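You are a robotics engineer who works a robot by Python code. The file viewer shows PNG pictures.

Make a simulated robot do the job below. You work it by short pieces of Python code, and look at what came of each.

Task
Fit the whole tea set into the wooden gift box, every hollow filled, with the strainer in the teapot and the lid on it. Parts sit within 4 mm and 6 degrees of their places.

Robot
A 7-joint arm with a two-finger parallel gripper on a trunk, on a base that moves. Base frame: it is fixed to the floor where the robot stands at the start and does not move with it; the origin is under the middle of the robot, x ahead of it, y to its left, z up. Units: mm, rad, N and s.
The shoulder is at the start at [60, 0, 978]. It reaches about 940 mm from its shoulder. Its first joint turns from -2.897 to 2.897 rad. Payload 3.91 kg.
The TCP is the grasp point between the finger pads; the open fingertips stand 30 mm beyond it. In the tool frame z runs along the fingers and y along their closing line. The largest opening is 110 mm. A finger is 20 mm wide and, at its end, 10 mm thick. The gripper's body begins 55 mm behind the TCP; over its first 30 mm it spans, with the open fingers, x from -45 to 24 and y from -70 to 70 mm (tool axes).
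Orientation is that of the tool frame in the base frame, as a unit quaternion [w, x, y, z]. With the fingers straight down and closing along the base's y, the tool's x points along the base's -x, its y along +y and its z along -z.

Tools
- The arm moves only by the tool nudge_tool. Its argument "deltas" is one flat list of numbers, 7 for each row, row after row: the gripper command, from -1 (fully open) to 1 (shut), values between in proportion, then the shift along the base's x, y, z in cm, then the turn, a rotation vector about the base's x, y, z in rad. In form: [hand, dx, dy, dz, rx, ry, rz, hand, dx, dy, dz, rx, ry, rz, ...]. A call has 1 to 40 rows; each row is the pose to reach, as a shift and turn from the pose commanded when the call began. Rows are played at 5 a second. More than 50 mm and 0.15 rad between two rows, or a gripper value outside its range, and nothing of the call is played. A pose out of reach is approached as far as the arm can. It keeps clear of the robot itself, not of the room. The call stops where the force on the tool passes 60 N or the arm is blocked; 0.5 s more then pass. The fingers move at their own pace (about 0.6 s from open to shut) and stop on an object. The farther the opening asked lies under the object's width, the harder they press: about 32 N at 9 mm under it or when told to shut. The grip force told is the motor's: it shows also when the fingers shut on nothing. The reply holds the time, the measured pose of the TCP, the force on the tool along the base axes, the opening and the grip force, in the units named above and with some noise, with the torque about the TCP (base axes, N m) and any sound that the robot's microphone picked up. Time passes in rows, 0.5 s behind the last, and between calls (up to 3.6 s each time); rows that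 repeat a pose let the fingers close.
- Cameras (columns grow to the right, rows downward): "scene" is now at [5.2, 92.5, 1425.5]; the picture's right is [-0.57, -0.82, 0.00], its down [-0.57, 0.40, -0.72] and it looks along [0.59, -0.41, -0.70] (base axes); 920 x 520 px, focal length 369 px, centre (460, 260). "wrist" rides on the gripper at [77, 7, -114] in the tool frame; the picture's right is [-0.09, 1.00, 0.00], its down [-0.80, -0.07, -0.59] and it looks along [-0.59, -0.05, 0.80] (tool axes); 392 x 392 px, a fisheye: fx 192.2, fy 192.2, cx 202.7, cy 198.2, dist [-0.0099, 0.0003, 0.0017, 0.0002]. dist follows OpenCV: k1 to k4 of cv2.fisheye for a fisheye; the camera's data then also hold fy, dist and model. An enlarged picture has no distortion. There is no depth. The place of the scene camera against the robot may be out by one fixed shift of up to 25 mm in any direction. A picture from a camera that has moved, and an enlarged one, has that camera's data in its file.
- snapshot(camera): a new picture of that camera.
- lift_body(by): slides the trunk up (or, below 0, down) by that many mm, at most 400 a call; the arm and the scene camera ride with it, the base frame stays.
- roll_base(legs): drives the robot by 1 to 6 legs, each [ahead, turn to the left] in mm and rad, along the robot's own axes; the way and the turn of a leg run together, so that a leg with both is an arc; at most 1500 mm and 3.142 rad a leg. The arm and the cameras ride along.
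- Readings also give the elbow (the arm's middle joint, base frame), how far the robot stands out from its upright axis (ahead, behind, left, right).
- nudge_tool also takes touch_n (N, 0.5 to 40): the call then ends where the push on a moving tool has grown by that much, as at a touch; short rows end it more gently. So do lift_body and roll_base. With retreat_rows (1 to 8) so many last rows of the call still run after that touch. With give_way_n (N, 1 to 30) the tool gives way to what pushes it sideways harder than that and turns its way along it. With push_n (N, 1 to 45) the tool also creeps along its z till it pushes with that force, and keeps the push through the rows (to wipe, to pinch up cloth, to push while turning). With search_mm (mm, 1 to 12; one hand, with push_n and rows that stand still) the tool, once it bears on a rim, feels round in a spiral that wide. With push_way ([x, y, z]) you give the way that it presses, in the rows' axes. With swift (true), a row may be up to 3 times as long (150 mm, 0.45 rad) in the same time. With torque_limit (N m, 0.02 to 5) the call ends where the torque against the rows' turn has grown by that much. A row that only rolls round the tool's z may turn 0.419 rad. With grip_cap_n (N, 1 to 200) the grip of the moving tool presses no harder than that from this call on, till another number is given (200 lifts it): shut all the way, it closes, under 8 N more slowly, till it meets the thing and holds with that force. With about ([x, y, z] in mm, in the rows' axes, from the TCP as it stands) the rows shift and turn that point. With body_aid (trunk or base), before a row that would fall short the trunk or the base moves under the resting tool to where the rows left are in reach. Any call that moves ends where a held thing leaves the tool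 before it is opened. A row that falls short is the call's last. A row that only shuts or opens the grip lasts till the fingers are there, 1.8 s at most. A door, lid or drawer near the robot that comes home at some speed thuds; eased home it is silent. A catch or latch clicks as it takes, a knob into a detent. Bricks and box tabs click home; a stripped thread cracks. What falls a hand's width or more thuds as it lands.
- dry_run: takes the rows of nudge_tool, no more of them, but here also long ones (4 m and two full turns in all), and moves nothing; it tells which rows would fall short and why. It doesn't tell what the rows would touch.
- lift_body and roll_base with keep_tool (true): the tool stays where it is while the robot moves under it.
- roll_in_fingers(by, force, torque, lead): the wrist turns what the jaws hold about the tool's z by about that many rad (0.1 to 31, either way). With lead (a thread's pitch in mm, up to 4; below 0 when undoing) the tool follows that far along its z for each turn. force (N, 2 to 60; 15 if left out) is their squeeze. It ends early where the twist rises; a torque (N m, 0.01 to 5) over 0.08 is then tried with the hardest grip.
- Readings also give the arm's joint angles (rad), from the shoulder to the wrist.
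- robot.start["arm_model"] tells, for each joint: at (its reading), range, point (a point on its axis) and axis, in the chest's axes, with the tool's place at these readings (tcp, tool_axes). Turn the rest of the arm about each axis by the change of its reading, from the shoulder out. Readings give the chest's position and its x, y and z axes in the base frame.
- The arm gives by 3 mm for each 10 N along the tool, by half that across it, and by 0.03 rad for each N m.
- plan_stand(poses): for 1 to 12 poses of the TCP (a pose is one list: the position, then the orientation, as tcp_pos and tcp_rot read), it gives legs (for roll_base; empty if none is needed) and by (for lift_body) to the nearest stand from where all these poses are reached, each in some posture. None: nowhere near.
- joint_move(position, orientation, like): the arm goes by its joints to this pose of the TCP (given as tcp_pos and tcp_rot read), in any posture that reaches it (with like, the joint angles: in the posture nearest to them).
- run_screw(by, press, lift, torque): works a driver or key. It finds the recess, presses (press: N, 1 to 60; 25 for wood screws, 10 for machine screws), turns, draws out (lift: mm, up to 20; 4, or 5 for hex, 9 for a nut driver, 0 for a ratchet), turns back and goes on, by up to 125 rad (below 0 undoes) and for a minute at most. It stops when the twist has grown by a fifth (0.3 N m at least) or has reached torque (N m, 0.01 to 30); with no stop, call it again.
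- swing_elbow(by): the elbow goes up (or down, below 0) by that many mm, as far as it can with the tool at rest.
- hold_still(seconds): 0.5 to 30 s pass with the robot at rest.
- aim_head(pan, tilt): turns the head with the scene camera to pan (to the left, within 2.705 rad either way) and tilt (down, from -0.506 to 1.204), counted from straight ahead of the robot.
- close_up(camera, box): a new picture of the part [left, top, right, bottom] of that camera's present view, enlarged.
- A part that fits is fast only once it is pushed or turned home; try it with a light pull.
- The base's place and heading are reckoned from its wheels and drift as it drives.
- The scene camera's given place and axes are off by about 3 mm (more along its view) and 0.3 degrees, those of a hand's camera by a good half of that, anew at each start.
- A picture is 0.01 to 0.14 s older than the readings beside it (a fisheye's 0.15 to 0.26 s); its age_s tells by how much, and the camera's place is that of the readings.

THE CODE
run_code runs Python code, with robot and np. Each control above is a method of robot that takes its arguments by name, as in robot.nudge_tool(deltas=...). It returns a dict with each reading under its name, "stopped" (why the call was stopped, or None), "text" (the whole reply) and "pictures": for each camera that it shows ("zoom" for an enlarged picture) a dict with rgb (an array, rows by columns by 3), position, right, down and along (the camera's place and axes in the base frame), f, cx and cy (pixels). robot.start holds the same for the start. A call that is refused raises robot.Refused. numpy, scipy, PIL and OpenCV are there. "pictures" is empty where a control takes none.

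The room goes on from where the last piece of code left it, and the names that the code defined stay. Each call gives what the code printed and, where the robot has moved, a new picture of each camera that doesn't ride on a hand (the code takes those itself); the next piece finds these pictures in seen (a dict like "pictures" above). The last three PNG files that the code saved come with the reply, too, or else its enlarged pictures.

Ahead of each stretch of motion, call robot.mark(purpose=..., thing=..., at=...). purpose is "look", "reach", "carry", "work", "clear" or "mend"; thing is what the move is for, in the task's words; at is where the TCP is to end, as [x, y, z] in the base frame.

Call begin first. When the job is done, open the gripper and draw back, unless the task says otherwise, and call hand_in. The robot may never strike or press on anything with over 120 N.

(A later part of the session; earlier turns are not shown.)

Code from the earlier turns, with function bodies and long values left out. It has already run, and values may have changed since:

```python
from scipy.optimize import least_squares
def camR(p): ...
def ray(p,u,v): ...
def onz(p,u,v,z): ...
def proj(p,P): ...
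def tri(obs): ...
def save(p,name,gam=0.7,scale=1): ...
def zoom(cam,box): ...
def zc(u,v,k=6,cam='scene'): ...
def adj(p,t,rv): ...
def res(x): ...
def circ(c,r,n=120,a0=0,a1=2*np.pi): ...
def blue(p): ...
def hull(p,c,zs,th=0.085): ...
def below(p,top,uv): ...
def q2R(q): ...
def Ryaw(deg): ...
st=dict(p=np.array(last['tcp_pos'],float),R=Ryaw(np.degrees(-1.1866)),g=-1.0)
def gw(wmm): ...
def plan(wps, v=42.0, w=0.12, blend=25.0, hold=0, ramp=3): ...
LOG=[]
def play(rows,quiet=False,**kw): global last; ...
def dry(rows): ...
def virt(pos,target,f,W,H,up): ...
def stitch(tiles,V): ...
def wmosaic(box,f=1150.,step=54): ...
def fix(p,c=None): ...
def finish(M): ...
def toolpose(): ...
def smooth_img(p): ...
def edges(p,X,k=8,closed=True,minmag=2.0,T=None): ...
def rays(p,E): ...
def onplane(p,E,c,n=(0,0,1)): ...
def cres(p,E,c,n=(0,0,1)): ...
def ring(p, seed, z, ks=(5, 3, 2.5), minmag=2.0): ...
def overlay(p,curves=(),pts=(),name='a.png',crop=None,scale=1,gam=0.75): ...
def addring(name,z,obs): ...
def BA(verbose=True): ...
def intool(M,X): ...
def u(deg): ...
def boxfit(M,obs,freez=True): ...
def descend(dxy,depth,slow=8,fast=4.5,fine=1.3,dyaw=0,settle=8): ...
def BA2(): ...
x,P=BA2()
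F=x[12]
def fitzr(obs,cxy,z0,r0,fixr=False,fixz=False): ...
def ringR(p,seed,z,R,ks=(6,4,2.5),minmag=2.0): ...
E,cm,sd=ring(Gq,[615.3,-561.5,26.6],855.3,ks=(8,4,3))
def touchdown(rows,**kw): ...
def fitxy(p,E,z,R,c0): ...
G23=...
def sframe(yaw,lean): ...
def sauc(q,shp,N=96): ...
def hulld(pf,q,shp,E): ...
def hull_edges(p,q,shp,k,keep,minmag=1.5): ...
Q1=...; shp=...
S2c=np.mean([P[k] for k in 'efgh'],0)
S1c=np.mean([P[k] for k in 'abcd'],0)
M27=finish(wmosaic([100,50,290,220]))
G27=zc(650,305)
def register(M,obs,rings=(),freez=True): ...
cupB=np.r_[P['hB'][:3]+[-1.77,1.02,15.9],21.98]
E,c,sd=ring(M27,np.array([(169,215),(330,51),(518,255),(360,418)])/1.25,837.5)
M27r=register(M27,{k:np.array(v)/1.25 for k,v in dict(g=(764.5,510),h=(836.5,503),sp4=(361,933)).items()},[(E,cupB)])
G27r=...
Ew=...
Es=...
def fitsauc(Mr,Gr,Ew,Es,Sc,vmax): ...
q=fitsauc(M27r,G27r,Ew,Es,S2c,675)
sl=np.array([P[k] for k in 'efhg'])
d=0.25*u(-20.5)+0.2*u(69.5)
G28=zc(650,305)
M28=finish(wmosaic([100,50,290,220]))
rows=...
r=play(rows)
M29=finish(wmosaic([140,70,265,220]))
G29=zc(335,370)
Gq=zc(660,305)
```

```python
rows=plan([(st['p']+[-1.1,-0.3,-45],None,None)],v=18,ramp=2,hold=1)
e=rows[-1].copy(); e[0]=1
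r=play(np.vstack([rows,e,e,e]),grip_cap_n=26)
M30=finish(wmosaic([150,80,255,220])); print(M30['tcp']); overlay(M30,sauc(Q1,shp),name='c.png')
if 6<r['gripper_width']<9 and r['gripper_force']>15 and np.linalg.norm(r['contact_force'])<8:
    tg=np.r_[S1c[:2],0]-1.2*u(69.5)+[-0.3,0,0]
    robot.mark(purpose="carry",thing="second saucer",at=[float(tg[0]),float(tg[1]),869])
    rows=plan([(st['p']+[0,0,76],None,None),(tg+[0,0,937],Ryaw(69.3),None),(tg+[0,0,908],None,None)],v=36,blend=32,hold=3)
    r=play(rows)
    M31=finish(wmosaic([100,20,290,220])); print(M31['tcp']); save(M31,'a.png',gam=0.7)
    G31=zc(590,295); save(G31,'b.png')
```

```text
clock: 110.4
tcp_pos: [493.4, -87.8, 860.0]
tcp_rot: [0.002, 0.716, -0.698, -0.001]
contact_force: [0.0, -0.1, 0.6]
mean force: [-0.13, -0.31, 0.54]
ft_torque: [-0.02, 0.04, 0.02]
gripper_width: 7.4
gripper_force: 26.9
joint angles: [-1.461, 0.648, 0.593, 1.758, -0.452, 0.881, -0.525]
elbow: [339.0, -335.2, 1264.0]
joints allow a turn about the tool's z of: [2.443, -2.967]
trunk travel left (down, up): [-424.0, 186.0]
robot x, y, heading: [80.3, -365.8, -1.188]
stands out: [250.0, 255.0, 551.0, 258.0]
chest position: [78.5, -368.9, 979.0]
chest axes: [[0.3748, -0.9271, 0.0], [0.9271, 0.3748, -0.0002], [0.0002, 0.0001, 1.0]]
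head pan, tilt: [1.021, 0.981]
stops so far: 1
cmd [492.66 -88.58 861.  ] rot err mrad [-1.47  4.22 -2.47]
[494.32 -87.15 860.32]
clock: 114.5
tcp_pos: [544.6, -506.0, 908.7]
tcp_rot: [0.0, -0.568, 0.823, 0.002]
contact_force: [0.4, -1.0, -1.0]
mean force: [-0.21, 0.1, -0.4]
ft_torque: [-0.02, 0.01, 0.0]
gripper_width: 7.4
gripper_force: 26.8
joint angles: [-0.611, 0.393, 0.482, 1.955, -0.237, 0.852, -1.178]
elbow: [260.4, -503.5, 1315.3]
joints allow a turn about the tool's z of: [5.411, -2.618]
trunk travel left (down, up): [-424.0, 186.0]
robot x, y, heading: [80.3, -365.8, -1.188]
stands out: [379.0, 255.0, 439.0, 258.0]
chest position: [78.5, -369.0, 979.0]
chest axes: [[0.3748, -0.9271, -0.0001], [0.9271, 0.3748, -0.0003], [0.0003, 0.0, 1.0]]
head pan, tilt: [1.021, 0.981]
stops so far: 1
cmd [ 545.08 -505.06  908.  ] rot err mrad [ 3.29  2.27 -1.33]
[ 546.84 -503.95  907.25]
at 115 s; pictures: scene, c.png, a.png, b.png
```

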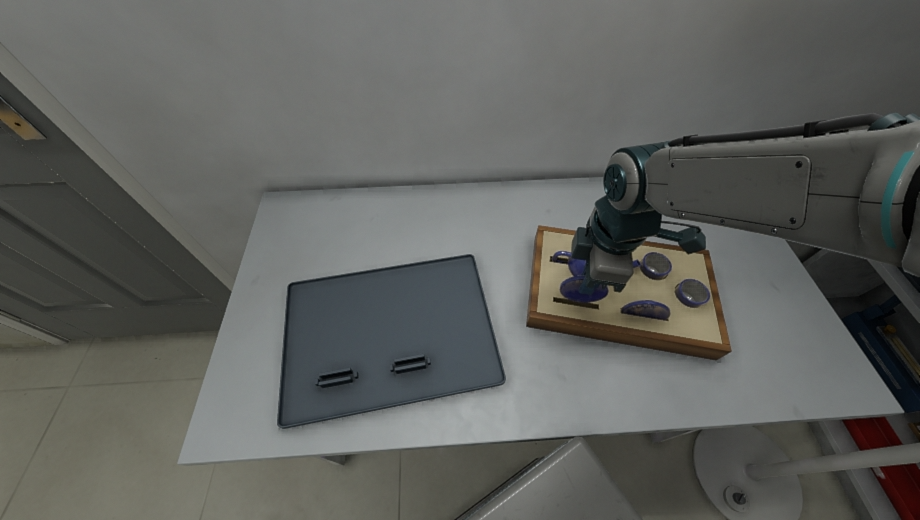

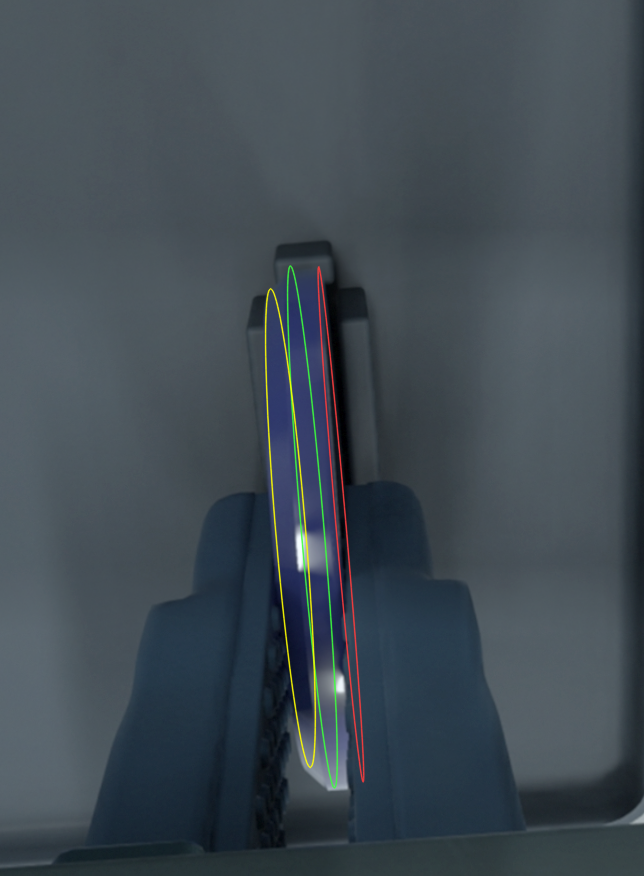

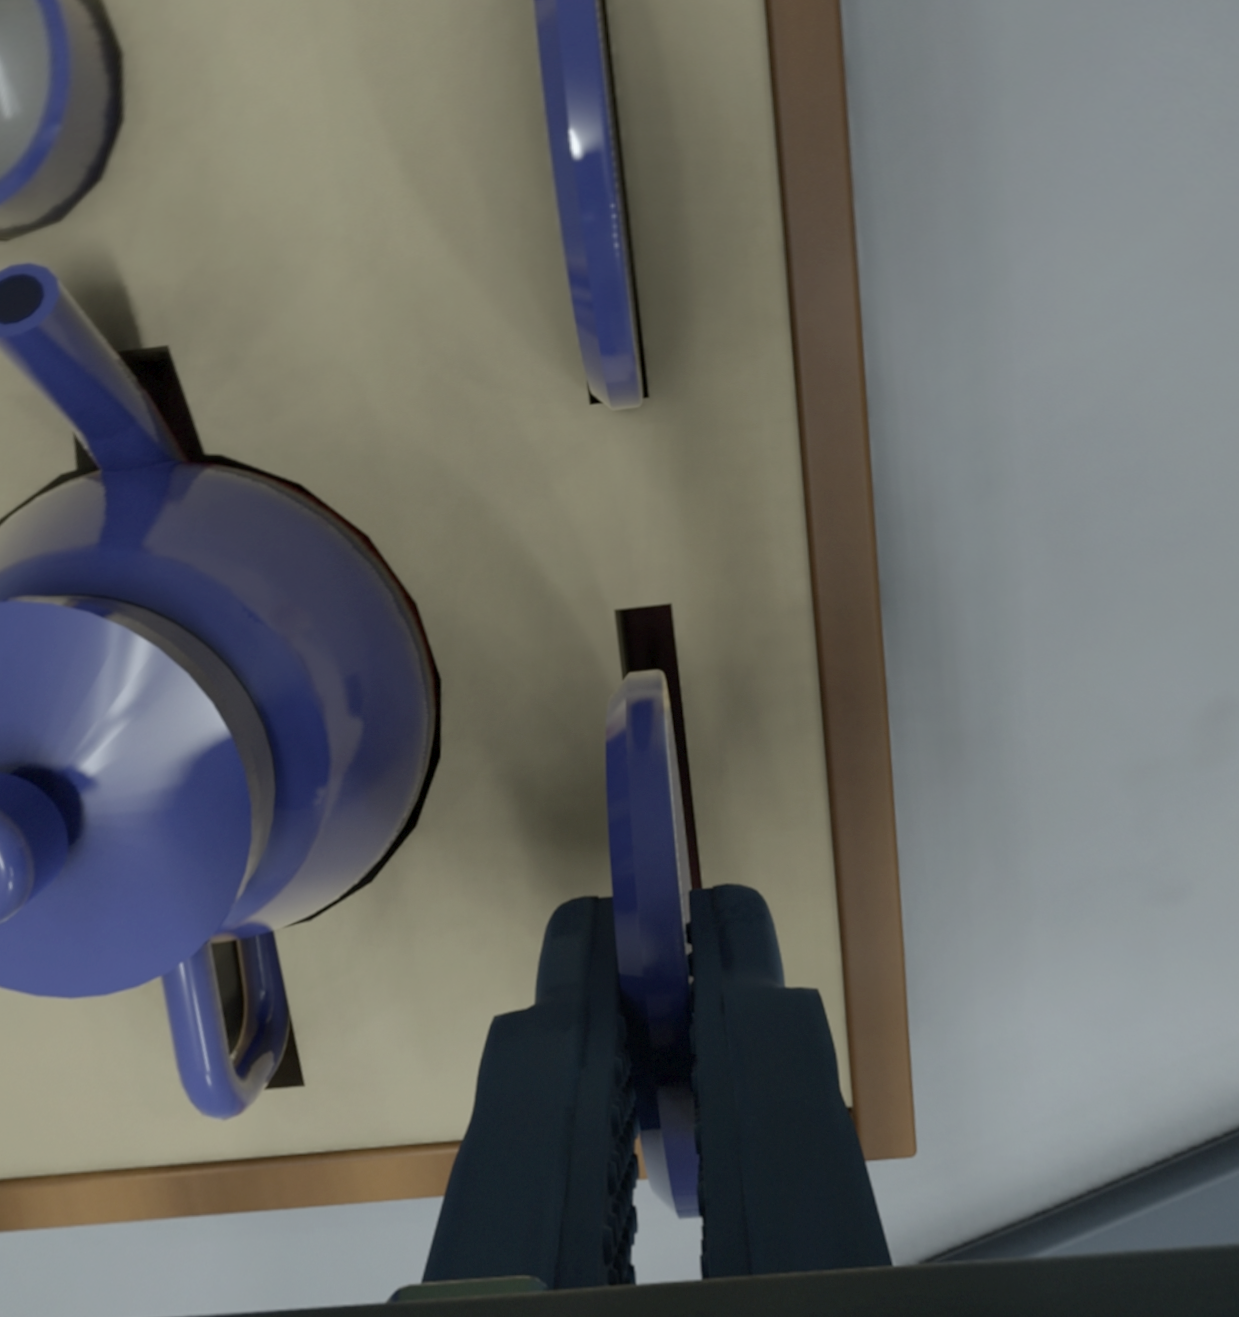

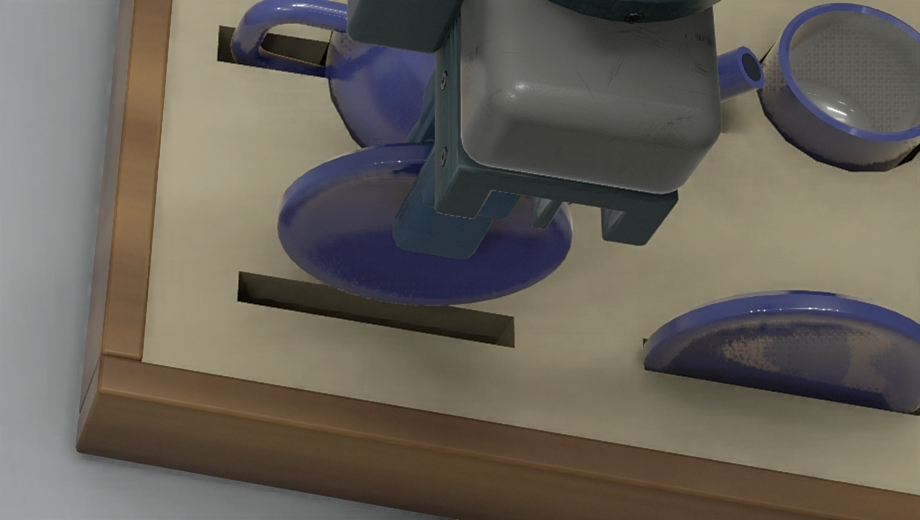

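```python
M31r=register(M31,dict(c=(614.5,610),d=(671.5,603.5),e=(589.5,404.5),f=(649,397.5),sp4=(168,345.5),h2=(304.5,1086)))
G31r=register(G31,dict(a=(239.5,271.5),b=(237.5,301),c=(514,317),d=(514.5,347.5),e=(643,339),h1=(219.5,26),h2=(217.5,60)),freez=False)
Ew=np.array([(632,671),(658,670),(608,712),(605.5,760),(609,840),(612,895),(669,692),(679,780),(688,870),(680,1217),(697,1216),(651,1180)],float)
Es=np.array([(278,228),(283,198),(310,170),(360,150),(400,144),(292,260),(330,285),(380,300),(430,305),(480,301),(530,286),(560,262),(572,235)],float)
q=fitsauc(M31r,G31r,Ew,Es,S1c,885)
sl=np.array([P[k] for k in 'abdc'])
overlay(M31r,sauc(q,shp)+[sl],name='a.png',crop=[540,580,780,1260],scale=2)
overlay(G31r,sauc(q,shp)+[sl],name='b.png',crop=[200,120,640,370],scale=2.5)
```

```text
view shift [-0.29 -0.44  0.94 -2.92] res [-0.01 -0.45 -0.56  0.27  0.73 -0.72  0.04  0.09  0.26  0.67 -0.57  0.16]
view shift [-0.17 -0.17  0.    0.79] res [-0.07 -0.66 -0.08  0.34  0.16 -0.22 -0.07  0.48  0.11 -0.34  0.27  0.01 -0.32  0.4 ]
[ 546.64 -504.44  869.63  -20.28   -0.52] along -0.19 across 0.96 dyaw 0.22 rms 1.13
[ 546.46 -504.55  869.8   -20.24   -0.81] along -0.35 across 0.83 dyaw 0.26 rms 0.73
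[ 546.43 -504.55  869.82  -20.25   -0.86] along -0.36 across 0.81 dyaw 0.25 rms 0.85
at 115 s; pictures: a.png, b.png
```

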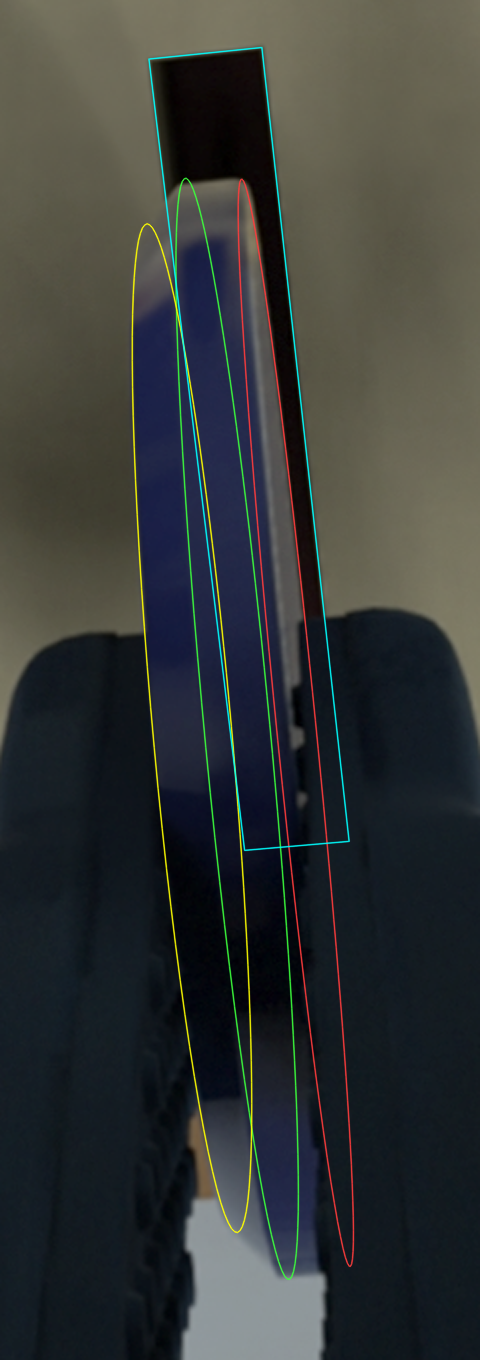

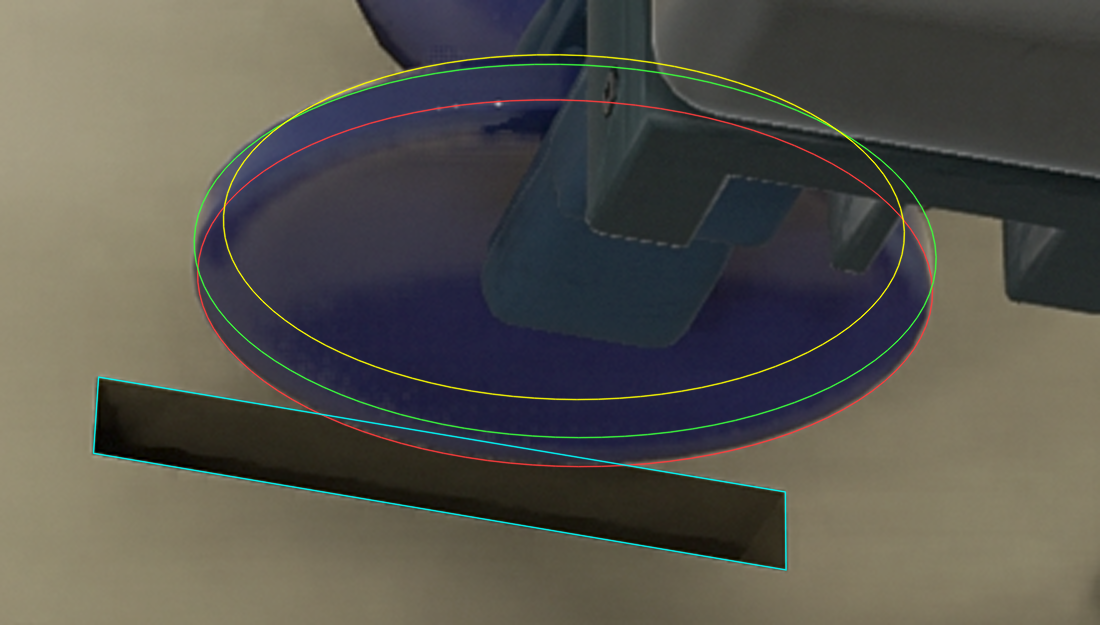

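```python
d=-0.5*u(-20.5)+0.25*u(69.5)
r=touchdown(descend(d[:2],43.5,slow=9,fast=3.5,fine=1.5,settle=5,dyaw=0),touch_n=4)
G32=zc(590,295); save(G32,'b.png')
M32=finish(wmosaic([100,20,290,220])); save(M32,'a.png')
```

```text
clock: 118.2
tcp_pos: [544.7, -506.1, 868.7]
tcp_rot: [-0.001, -0.568, 0.823, 0.003]
contact_force: [-0.5, -0.1, 0.8]
ft_torque: [-0.01, 0.05, -0.02]
gripper_width: 7.4
gripper_force: 27.6
joint angles: [-0.661, 0.454, 0.421, 1.993, -0.264, 0.752, -1.155]
elbow: [281.3, -509.2, 1304.1]
joints allow a turn about the tool's z of: [5.236, -2.618]
trunk travel left (down, up): [-424.0, 186.0]
robot x, y, heading: [80.3, -365.8, -1.188]
stands out: [378.0, 255.0, 438.0, 258.0]
chest position: [78.4, -369.0, 978.8]
chest axes: [[0.3748, -0.9271, 0.0], [0.9271, 0.3748, -0.0002], [0.0002, 0.0001, 1.0]]
head pan, tilt: [1.021, 0.981]
stops so far: 1
stopped in row 16: the force on the tool changed by as much as was asked; the commanded pose now lies on the row's line, as far along as the tool got
cmd [ 544.7 -506.1  868.7] rot err mrad [0. 0. 0.]
rows 16 went down 39.299999999999955
at 118 s; pictures: scene, b.png, a.png
```

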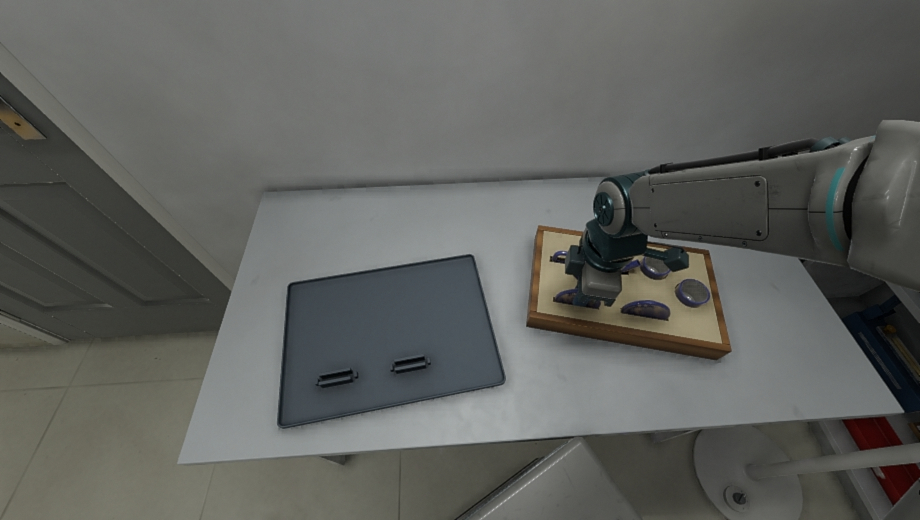

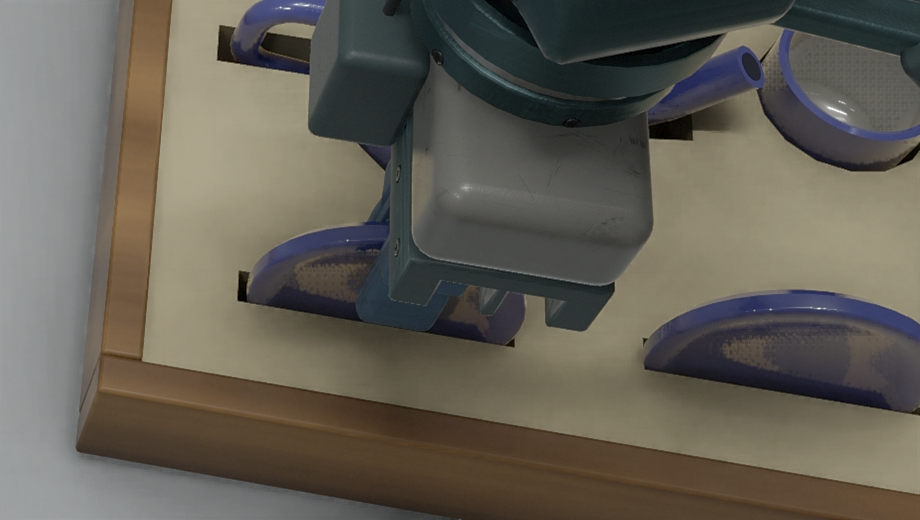

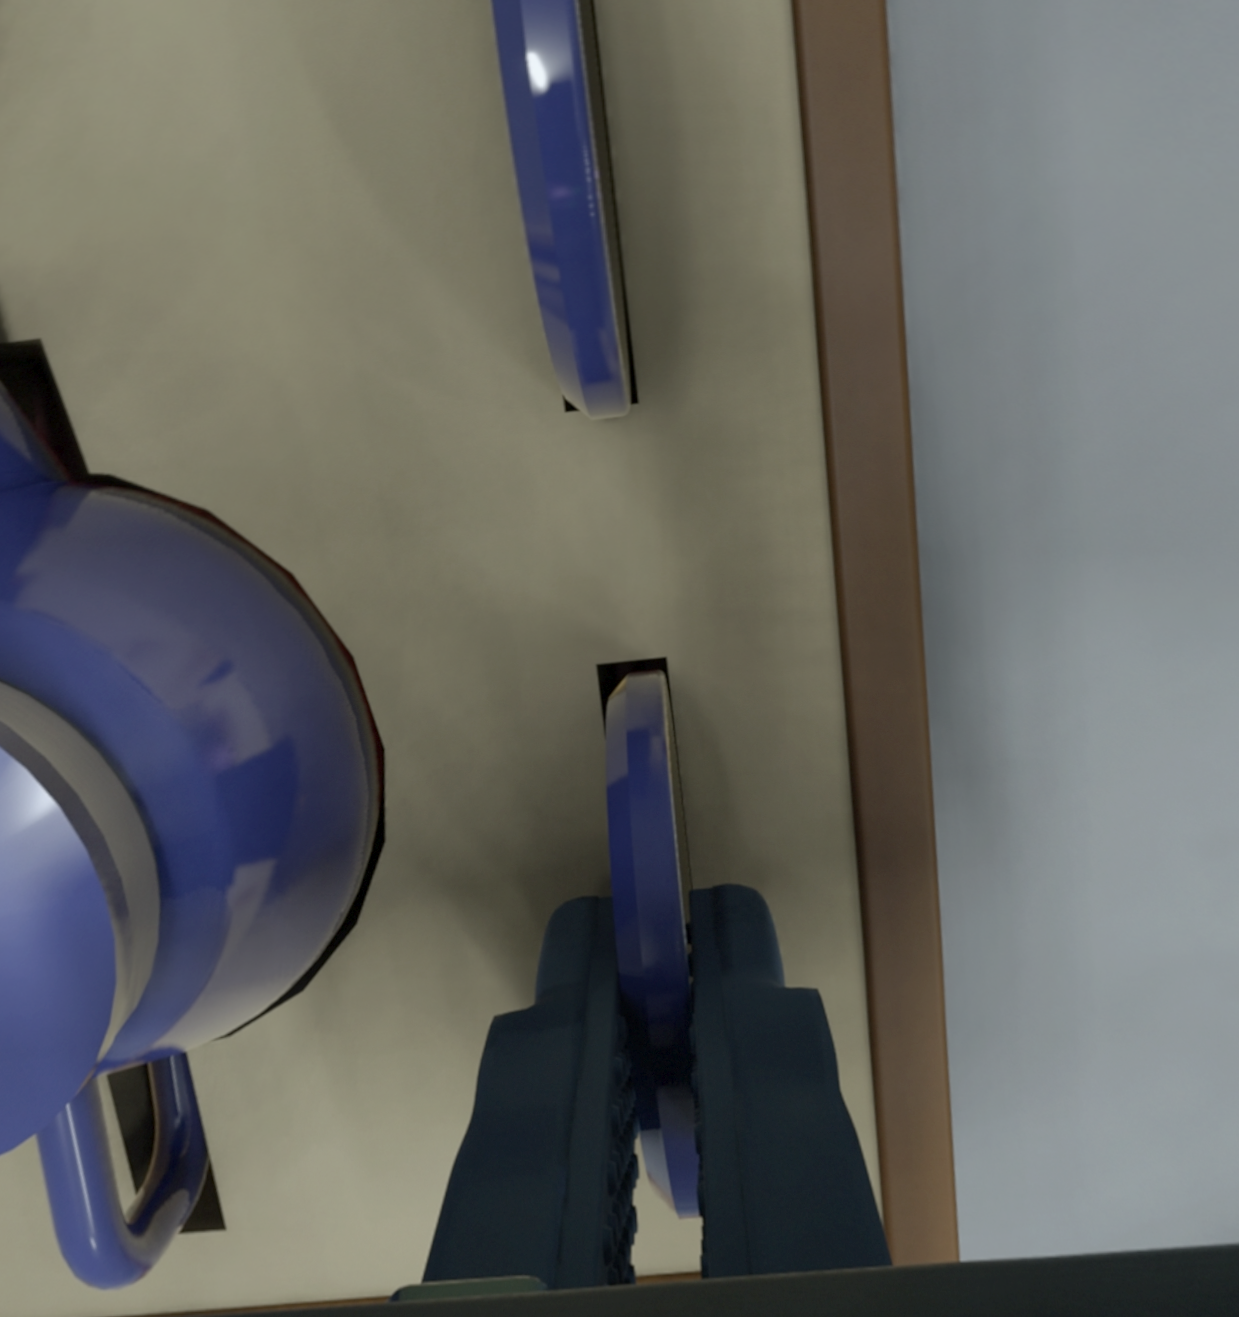

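```python
robot.mark(purpose="clear",thing="second saucer",at=[548,-530,1060])
r=play([[gw(32),0,0,0,0,0,0]],quiet=True); print(r['gripper_width'],r['contact_force'],r['tcp_pos'])
assert r['gripper_width']>24
r=play(plan([(st['p']+[0,0,80],None,None),([548,-530,1060],None,-1)],v=36,blend=25,hold=2))
MF=finish(wmosaic([100,5,280,200])); print(MF['tcp']); save(MF,'a.png',gam=0.8)
GF=zc(630,290,k=3.6); save(GF,'b.png')
GF1=zc(598,275); save(GF1,'c.png'); GF2=zc(660,290)
print([l for t in LOG for l in t.split('\n') if 'sound' in l or 'heard' in l or 'thud' in l])
```

```text
32.3 [0.2, 0.2, -0.2] [544.9, -506.0, 868.5]
clock: 120.8
tcp_pos: [548.0, -529.8, 1059.0]
tcp_rot: [0.001, -0.568, 0.823, -0.001]
contact_force: [0.2, 0.9, 0.8]
mean force: [0.06, 0.44, 0.28]
ft_torque: [0.05, 0.0, 0.01]
gripper_width: 109.6
gripper_force: 0.0
joint angles: [-0.543, 0.23, 0.49, 1.693, -0.113, 1.244, -1.339]
elbow: [207.4, -481.2, 1337.6]
joints allow a turn about the tool's z of: [4.538, -1.745]
trunk travel left (down, up): [-424.0, 186.0]
robot x, y, heading: [80.3, -365.8, -1.188]
stands out: [403.0, 255.0, 434.0, 258.0]
chest position: [78.5, -369.0, 978.8]
chest axes: [[0.3748, -0.9271, 0.0], [0.9271, 0.3748, -0.0002], [0.0002, 0.0001, 1.0]]
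head pan, tilt: [1.021, 0.981]
stops so far: 1
cmd [ 548. -530. 1060.] rot err mrad [-0.51 -2.78 -1.33]
[ 549.32 -529.34 1059.76]
[]
at 121 s; pictures: scene, a.png, b.png, c.png
```

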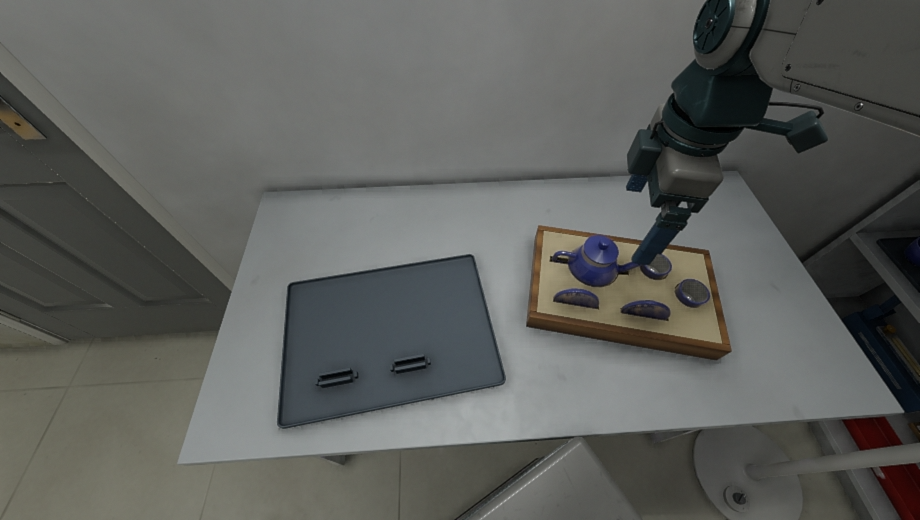

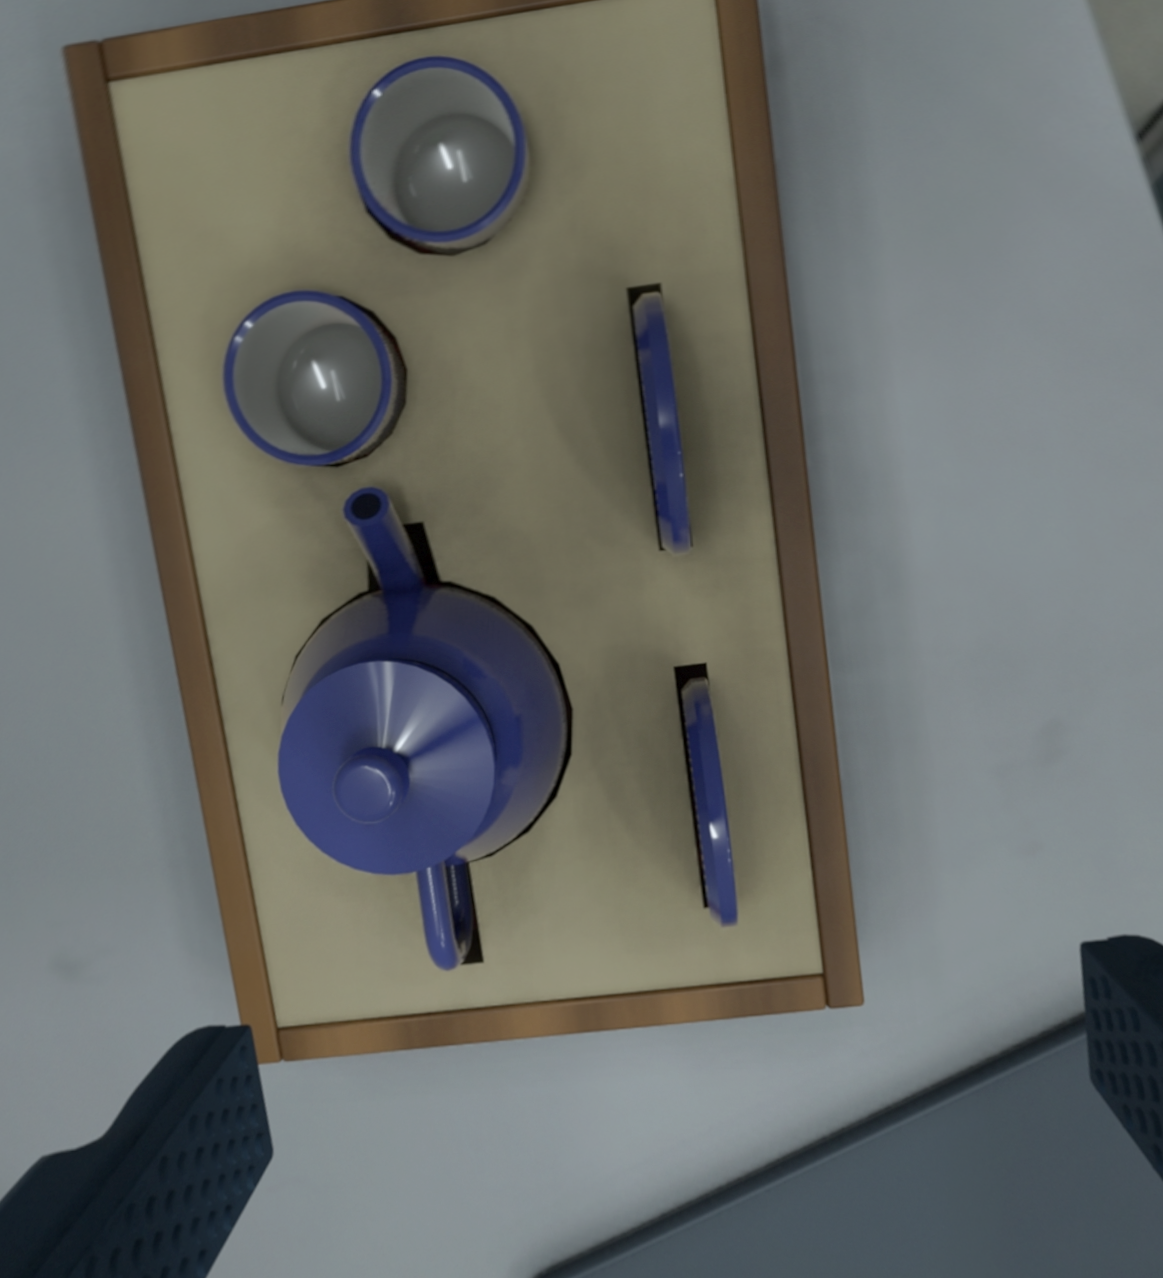

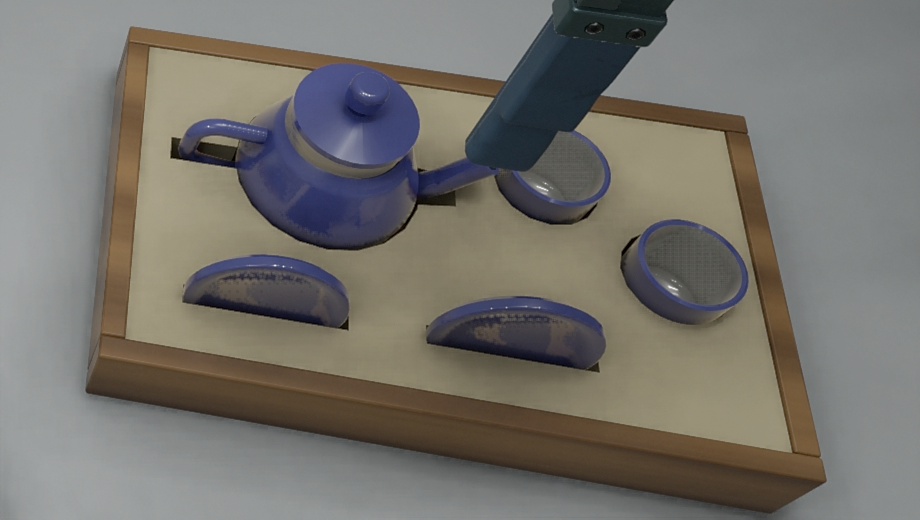

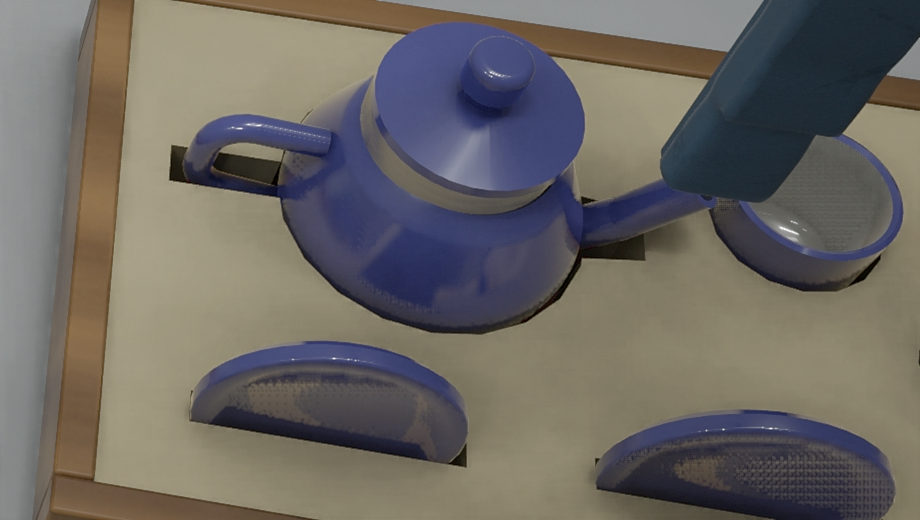

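```python
MFr=register(MF,dict(c=(674.5,667),d=(706.5,662.5),g=(627,288.5),h=(661,283.5),sp4=(424,522.5),h2=(483,962),BL=(278,1028),BR=(108,82),FL=(822,974)))
G1r=register(GF1,dict(h1=(171.5,145.5),h2=(169.5,180),d=(466.5,467),sp4=(644.5,260),e=(595,458.5)),freez=False)
G2r=adj(GF2,G1r['position']-GF1['position'],[0,0,0])
def ring3d(obs,c0):
    O=[(fix(p),ring(p,[c0[0],c0[1],c0[3]],c0[2],ks=(4,3,2.5))[0]) for p in obs]
    nv=lambda q:np.array([q[3],q[4],1])/np.linalg.norm([q[3],q[4],1])
    s=least_squares(lambda q:np.concatenate([cres(p,E,[q[0],q[1],q[2],c0[3]],nv(q)) for p,E in O]),np.r_[c0[:3],0,0],loss='cauchy',f_scale=0.15)
    return s.x[:3],round(float(np.degrees(np.hypot(*s.x[3:]))),1),round(float(s.fun.std()),2)
for nme,obs,c0,ref in (('lid',[MFr,G1r],[617.2,-562,870.3,30.02],P['hP']),('cupA',[MFr,G2r],[590.7,-669.9,837.8,21.98],P['hA']),('cupB',[MFr,G2r],cupB,P['hB'])):
    X,tilt,sd=ring3d(obs,np.array(c0)); print(nme,'offset from hollow',X-ref[:3],'tilt',tilt,'sd',sd)
sp=tri([(fix(MFr),367,505),(fix(G23),331,216)])[0]; print('spout',sp,'yaw',np.degrees(np.arctan2(cm[1]-sp[1],cm[0]-sp[0])))
QQ=[]
for Sc,G,off in ((S1c,G1r,2.0),(S2c,G2r,1.2)):
    q=np.r_[Sc[:2]+off*u(69.5)[:2]-0.5*u(-20.5)[:2],830.4,-20.5,0]
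    for k in (5,4,3):
        e1=hull_edges(MFr,q,shp,k,lambda X:X[:,2]>828); e2=hull_edges(G,q,shp,k,lambda X:X[:,2]>826)
        s=least_squares(lambda q:np.r_[hulld(fix(MFr),q,shp,e1),hulld(fix(G),q,shp,e2)],q,loss='cauchy'); q=s.x
    QQ.append(q); print('saucer along',round((q[:3]-Sc)@u(69.5),2),'across',round((q[:3]-Sc)@u(-20.5),2),'depth',round(F-(q[2]-38.1),1),'yaw',round(q[3]+20.5,1),'lean',round(q[4],1),np.median(np.abs(s.fun)))
overlay(MFr,sauc(QQ[0],shp)+sauc(QQ[1],shp),name='a.png',crop=[590,260,790,950],scale=2)
overlay(G1r,sauc(QQ[0],shp)+sauc(QQ[1],shp),name='b.png',crop=[160,320,920,520],scale=1.8)
```

```text
view shift [ 0.75  0.22 -1.07 -0.2 ] res [-0.77 -0.18 -0.08  0.6  -0.07 -0.41 -0.15  0.03 -0.48 -0.1   0.22  0.92 -0.21 -0.24  0.82 -0.04  0.72 -0.55]
view shift [-0.01  0.07  0.   -0.25] res [-0.05 -0.03 -0.6  -0.13  0.01  0.22  0.46  0.63  0.16 -0.73]
lid offset from hollow [ 1.83  0.05 49.75] tilt 0.3 sd 0.11
cupA offset from hollow [ 0.65  0.03 15.4 ] tilt 0.3 sd 0.13
cupB offset from hollow [-1.74  1.   15.9 ] tilt 0.1 sd 0.09
spout [ 590.96 -628.18  850.3 ] yaw 69.40388629146749
saucer along 2.09 across -0.6 depth 30.1 yaw -0.2 lean 0.2 0.5889000928952584
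saucer along 2.31 across 0.32 depth 30.9 yaw 0.1 lean 1.0 0.5911254417350165
at 121 s; pictures: a.png, b.png
```

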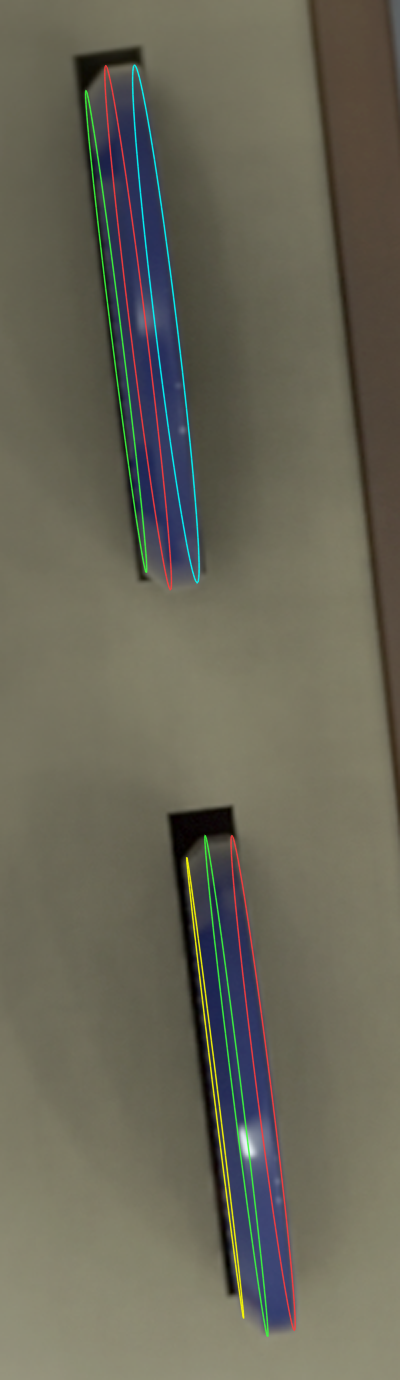

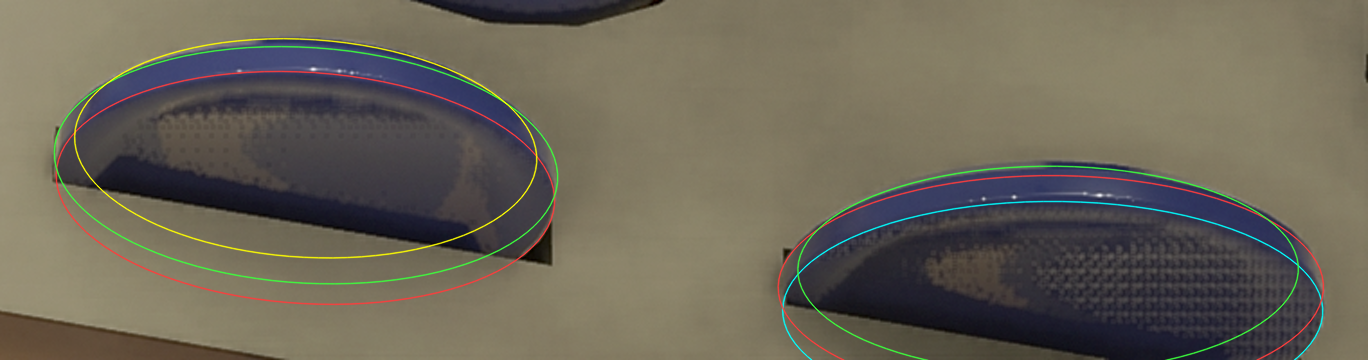

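Request:
hand_in()

```text
Handed in.
```

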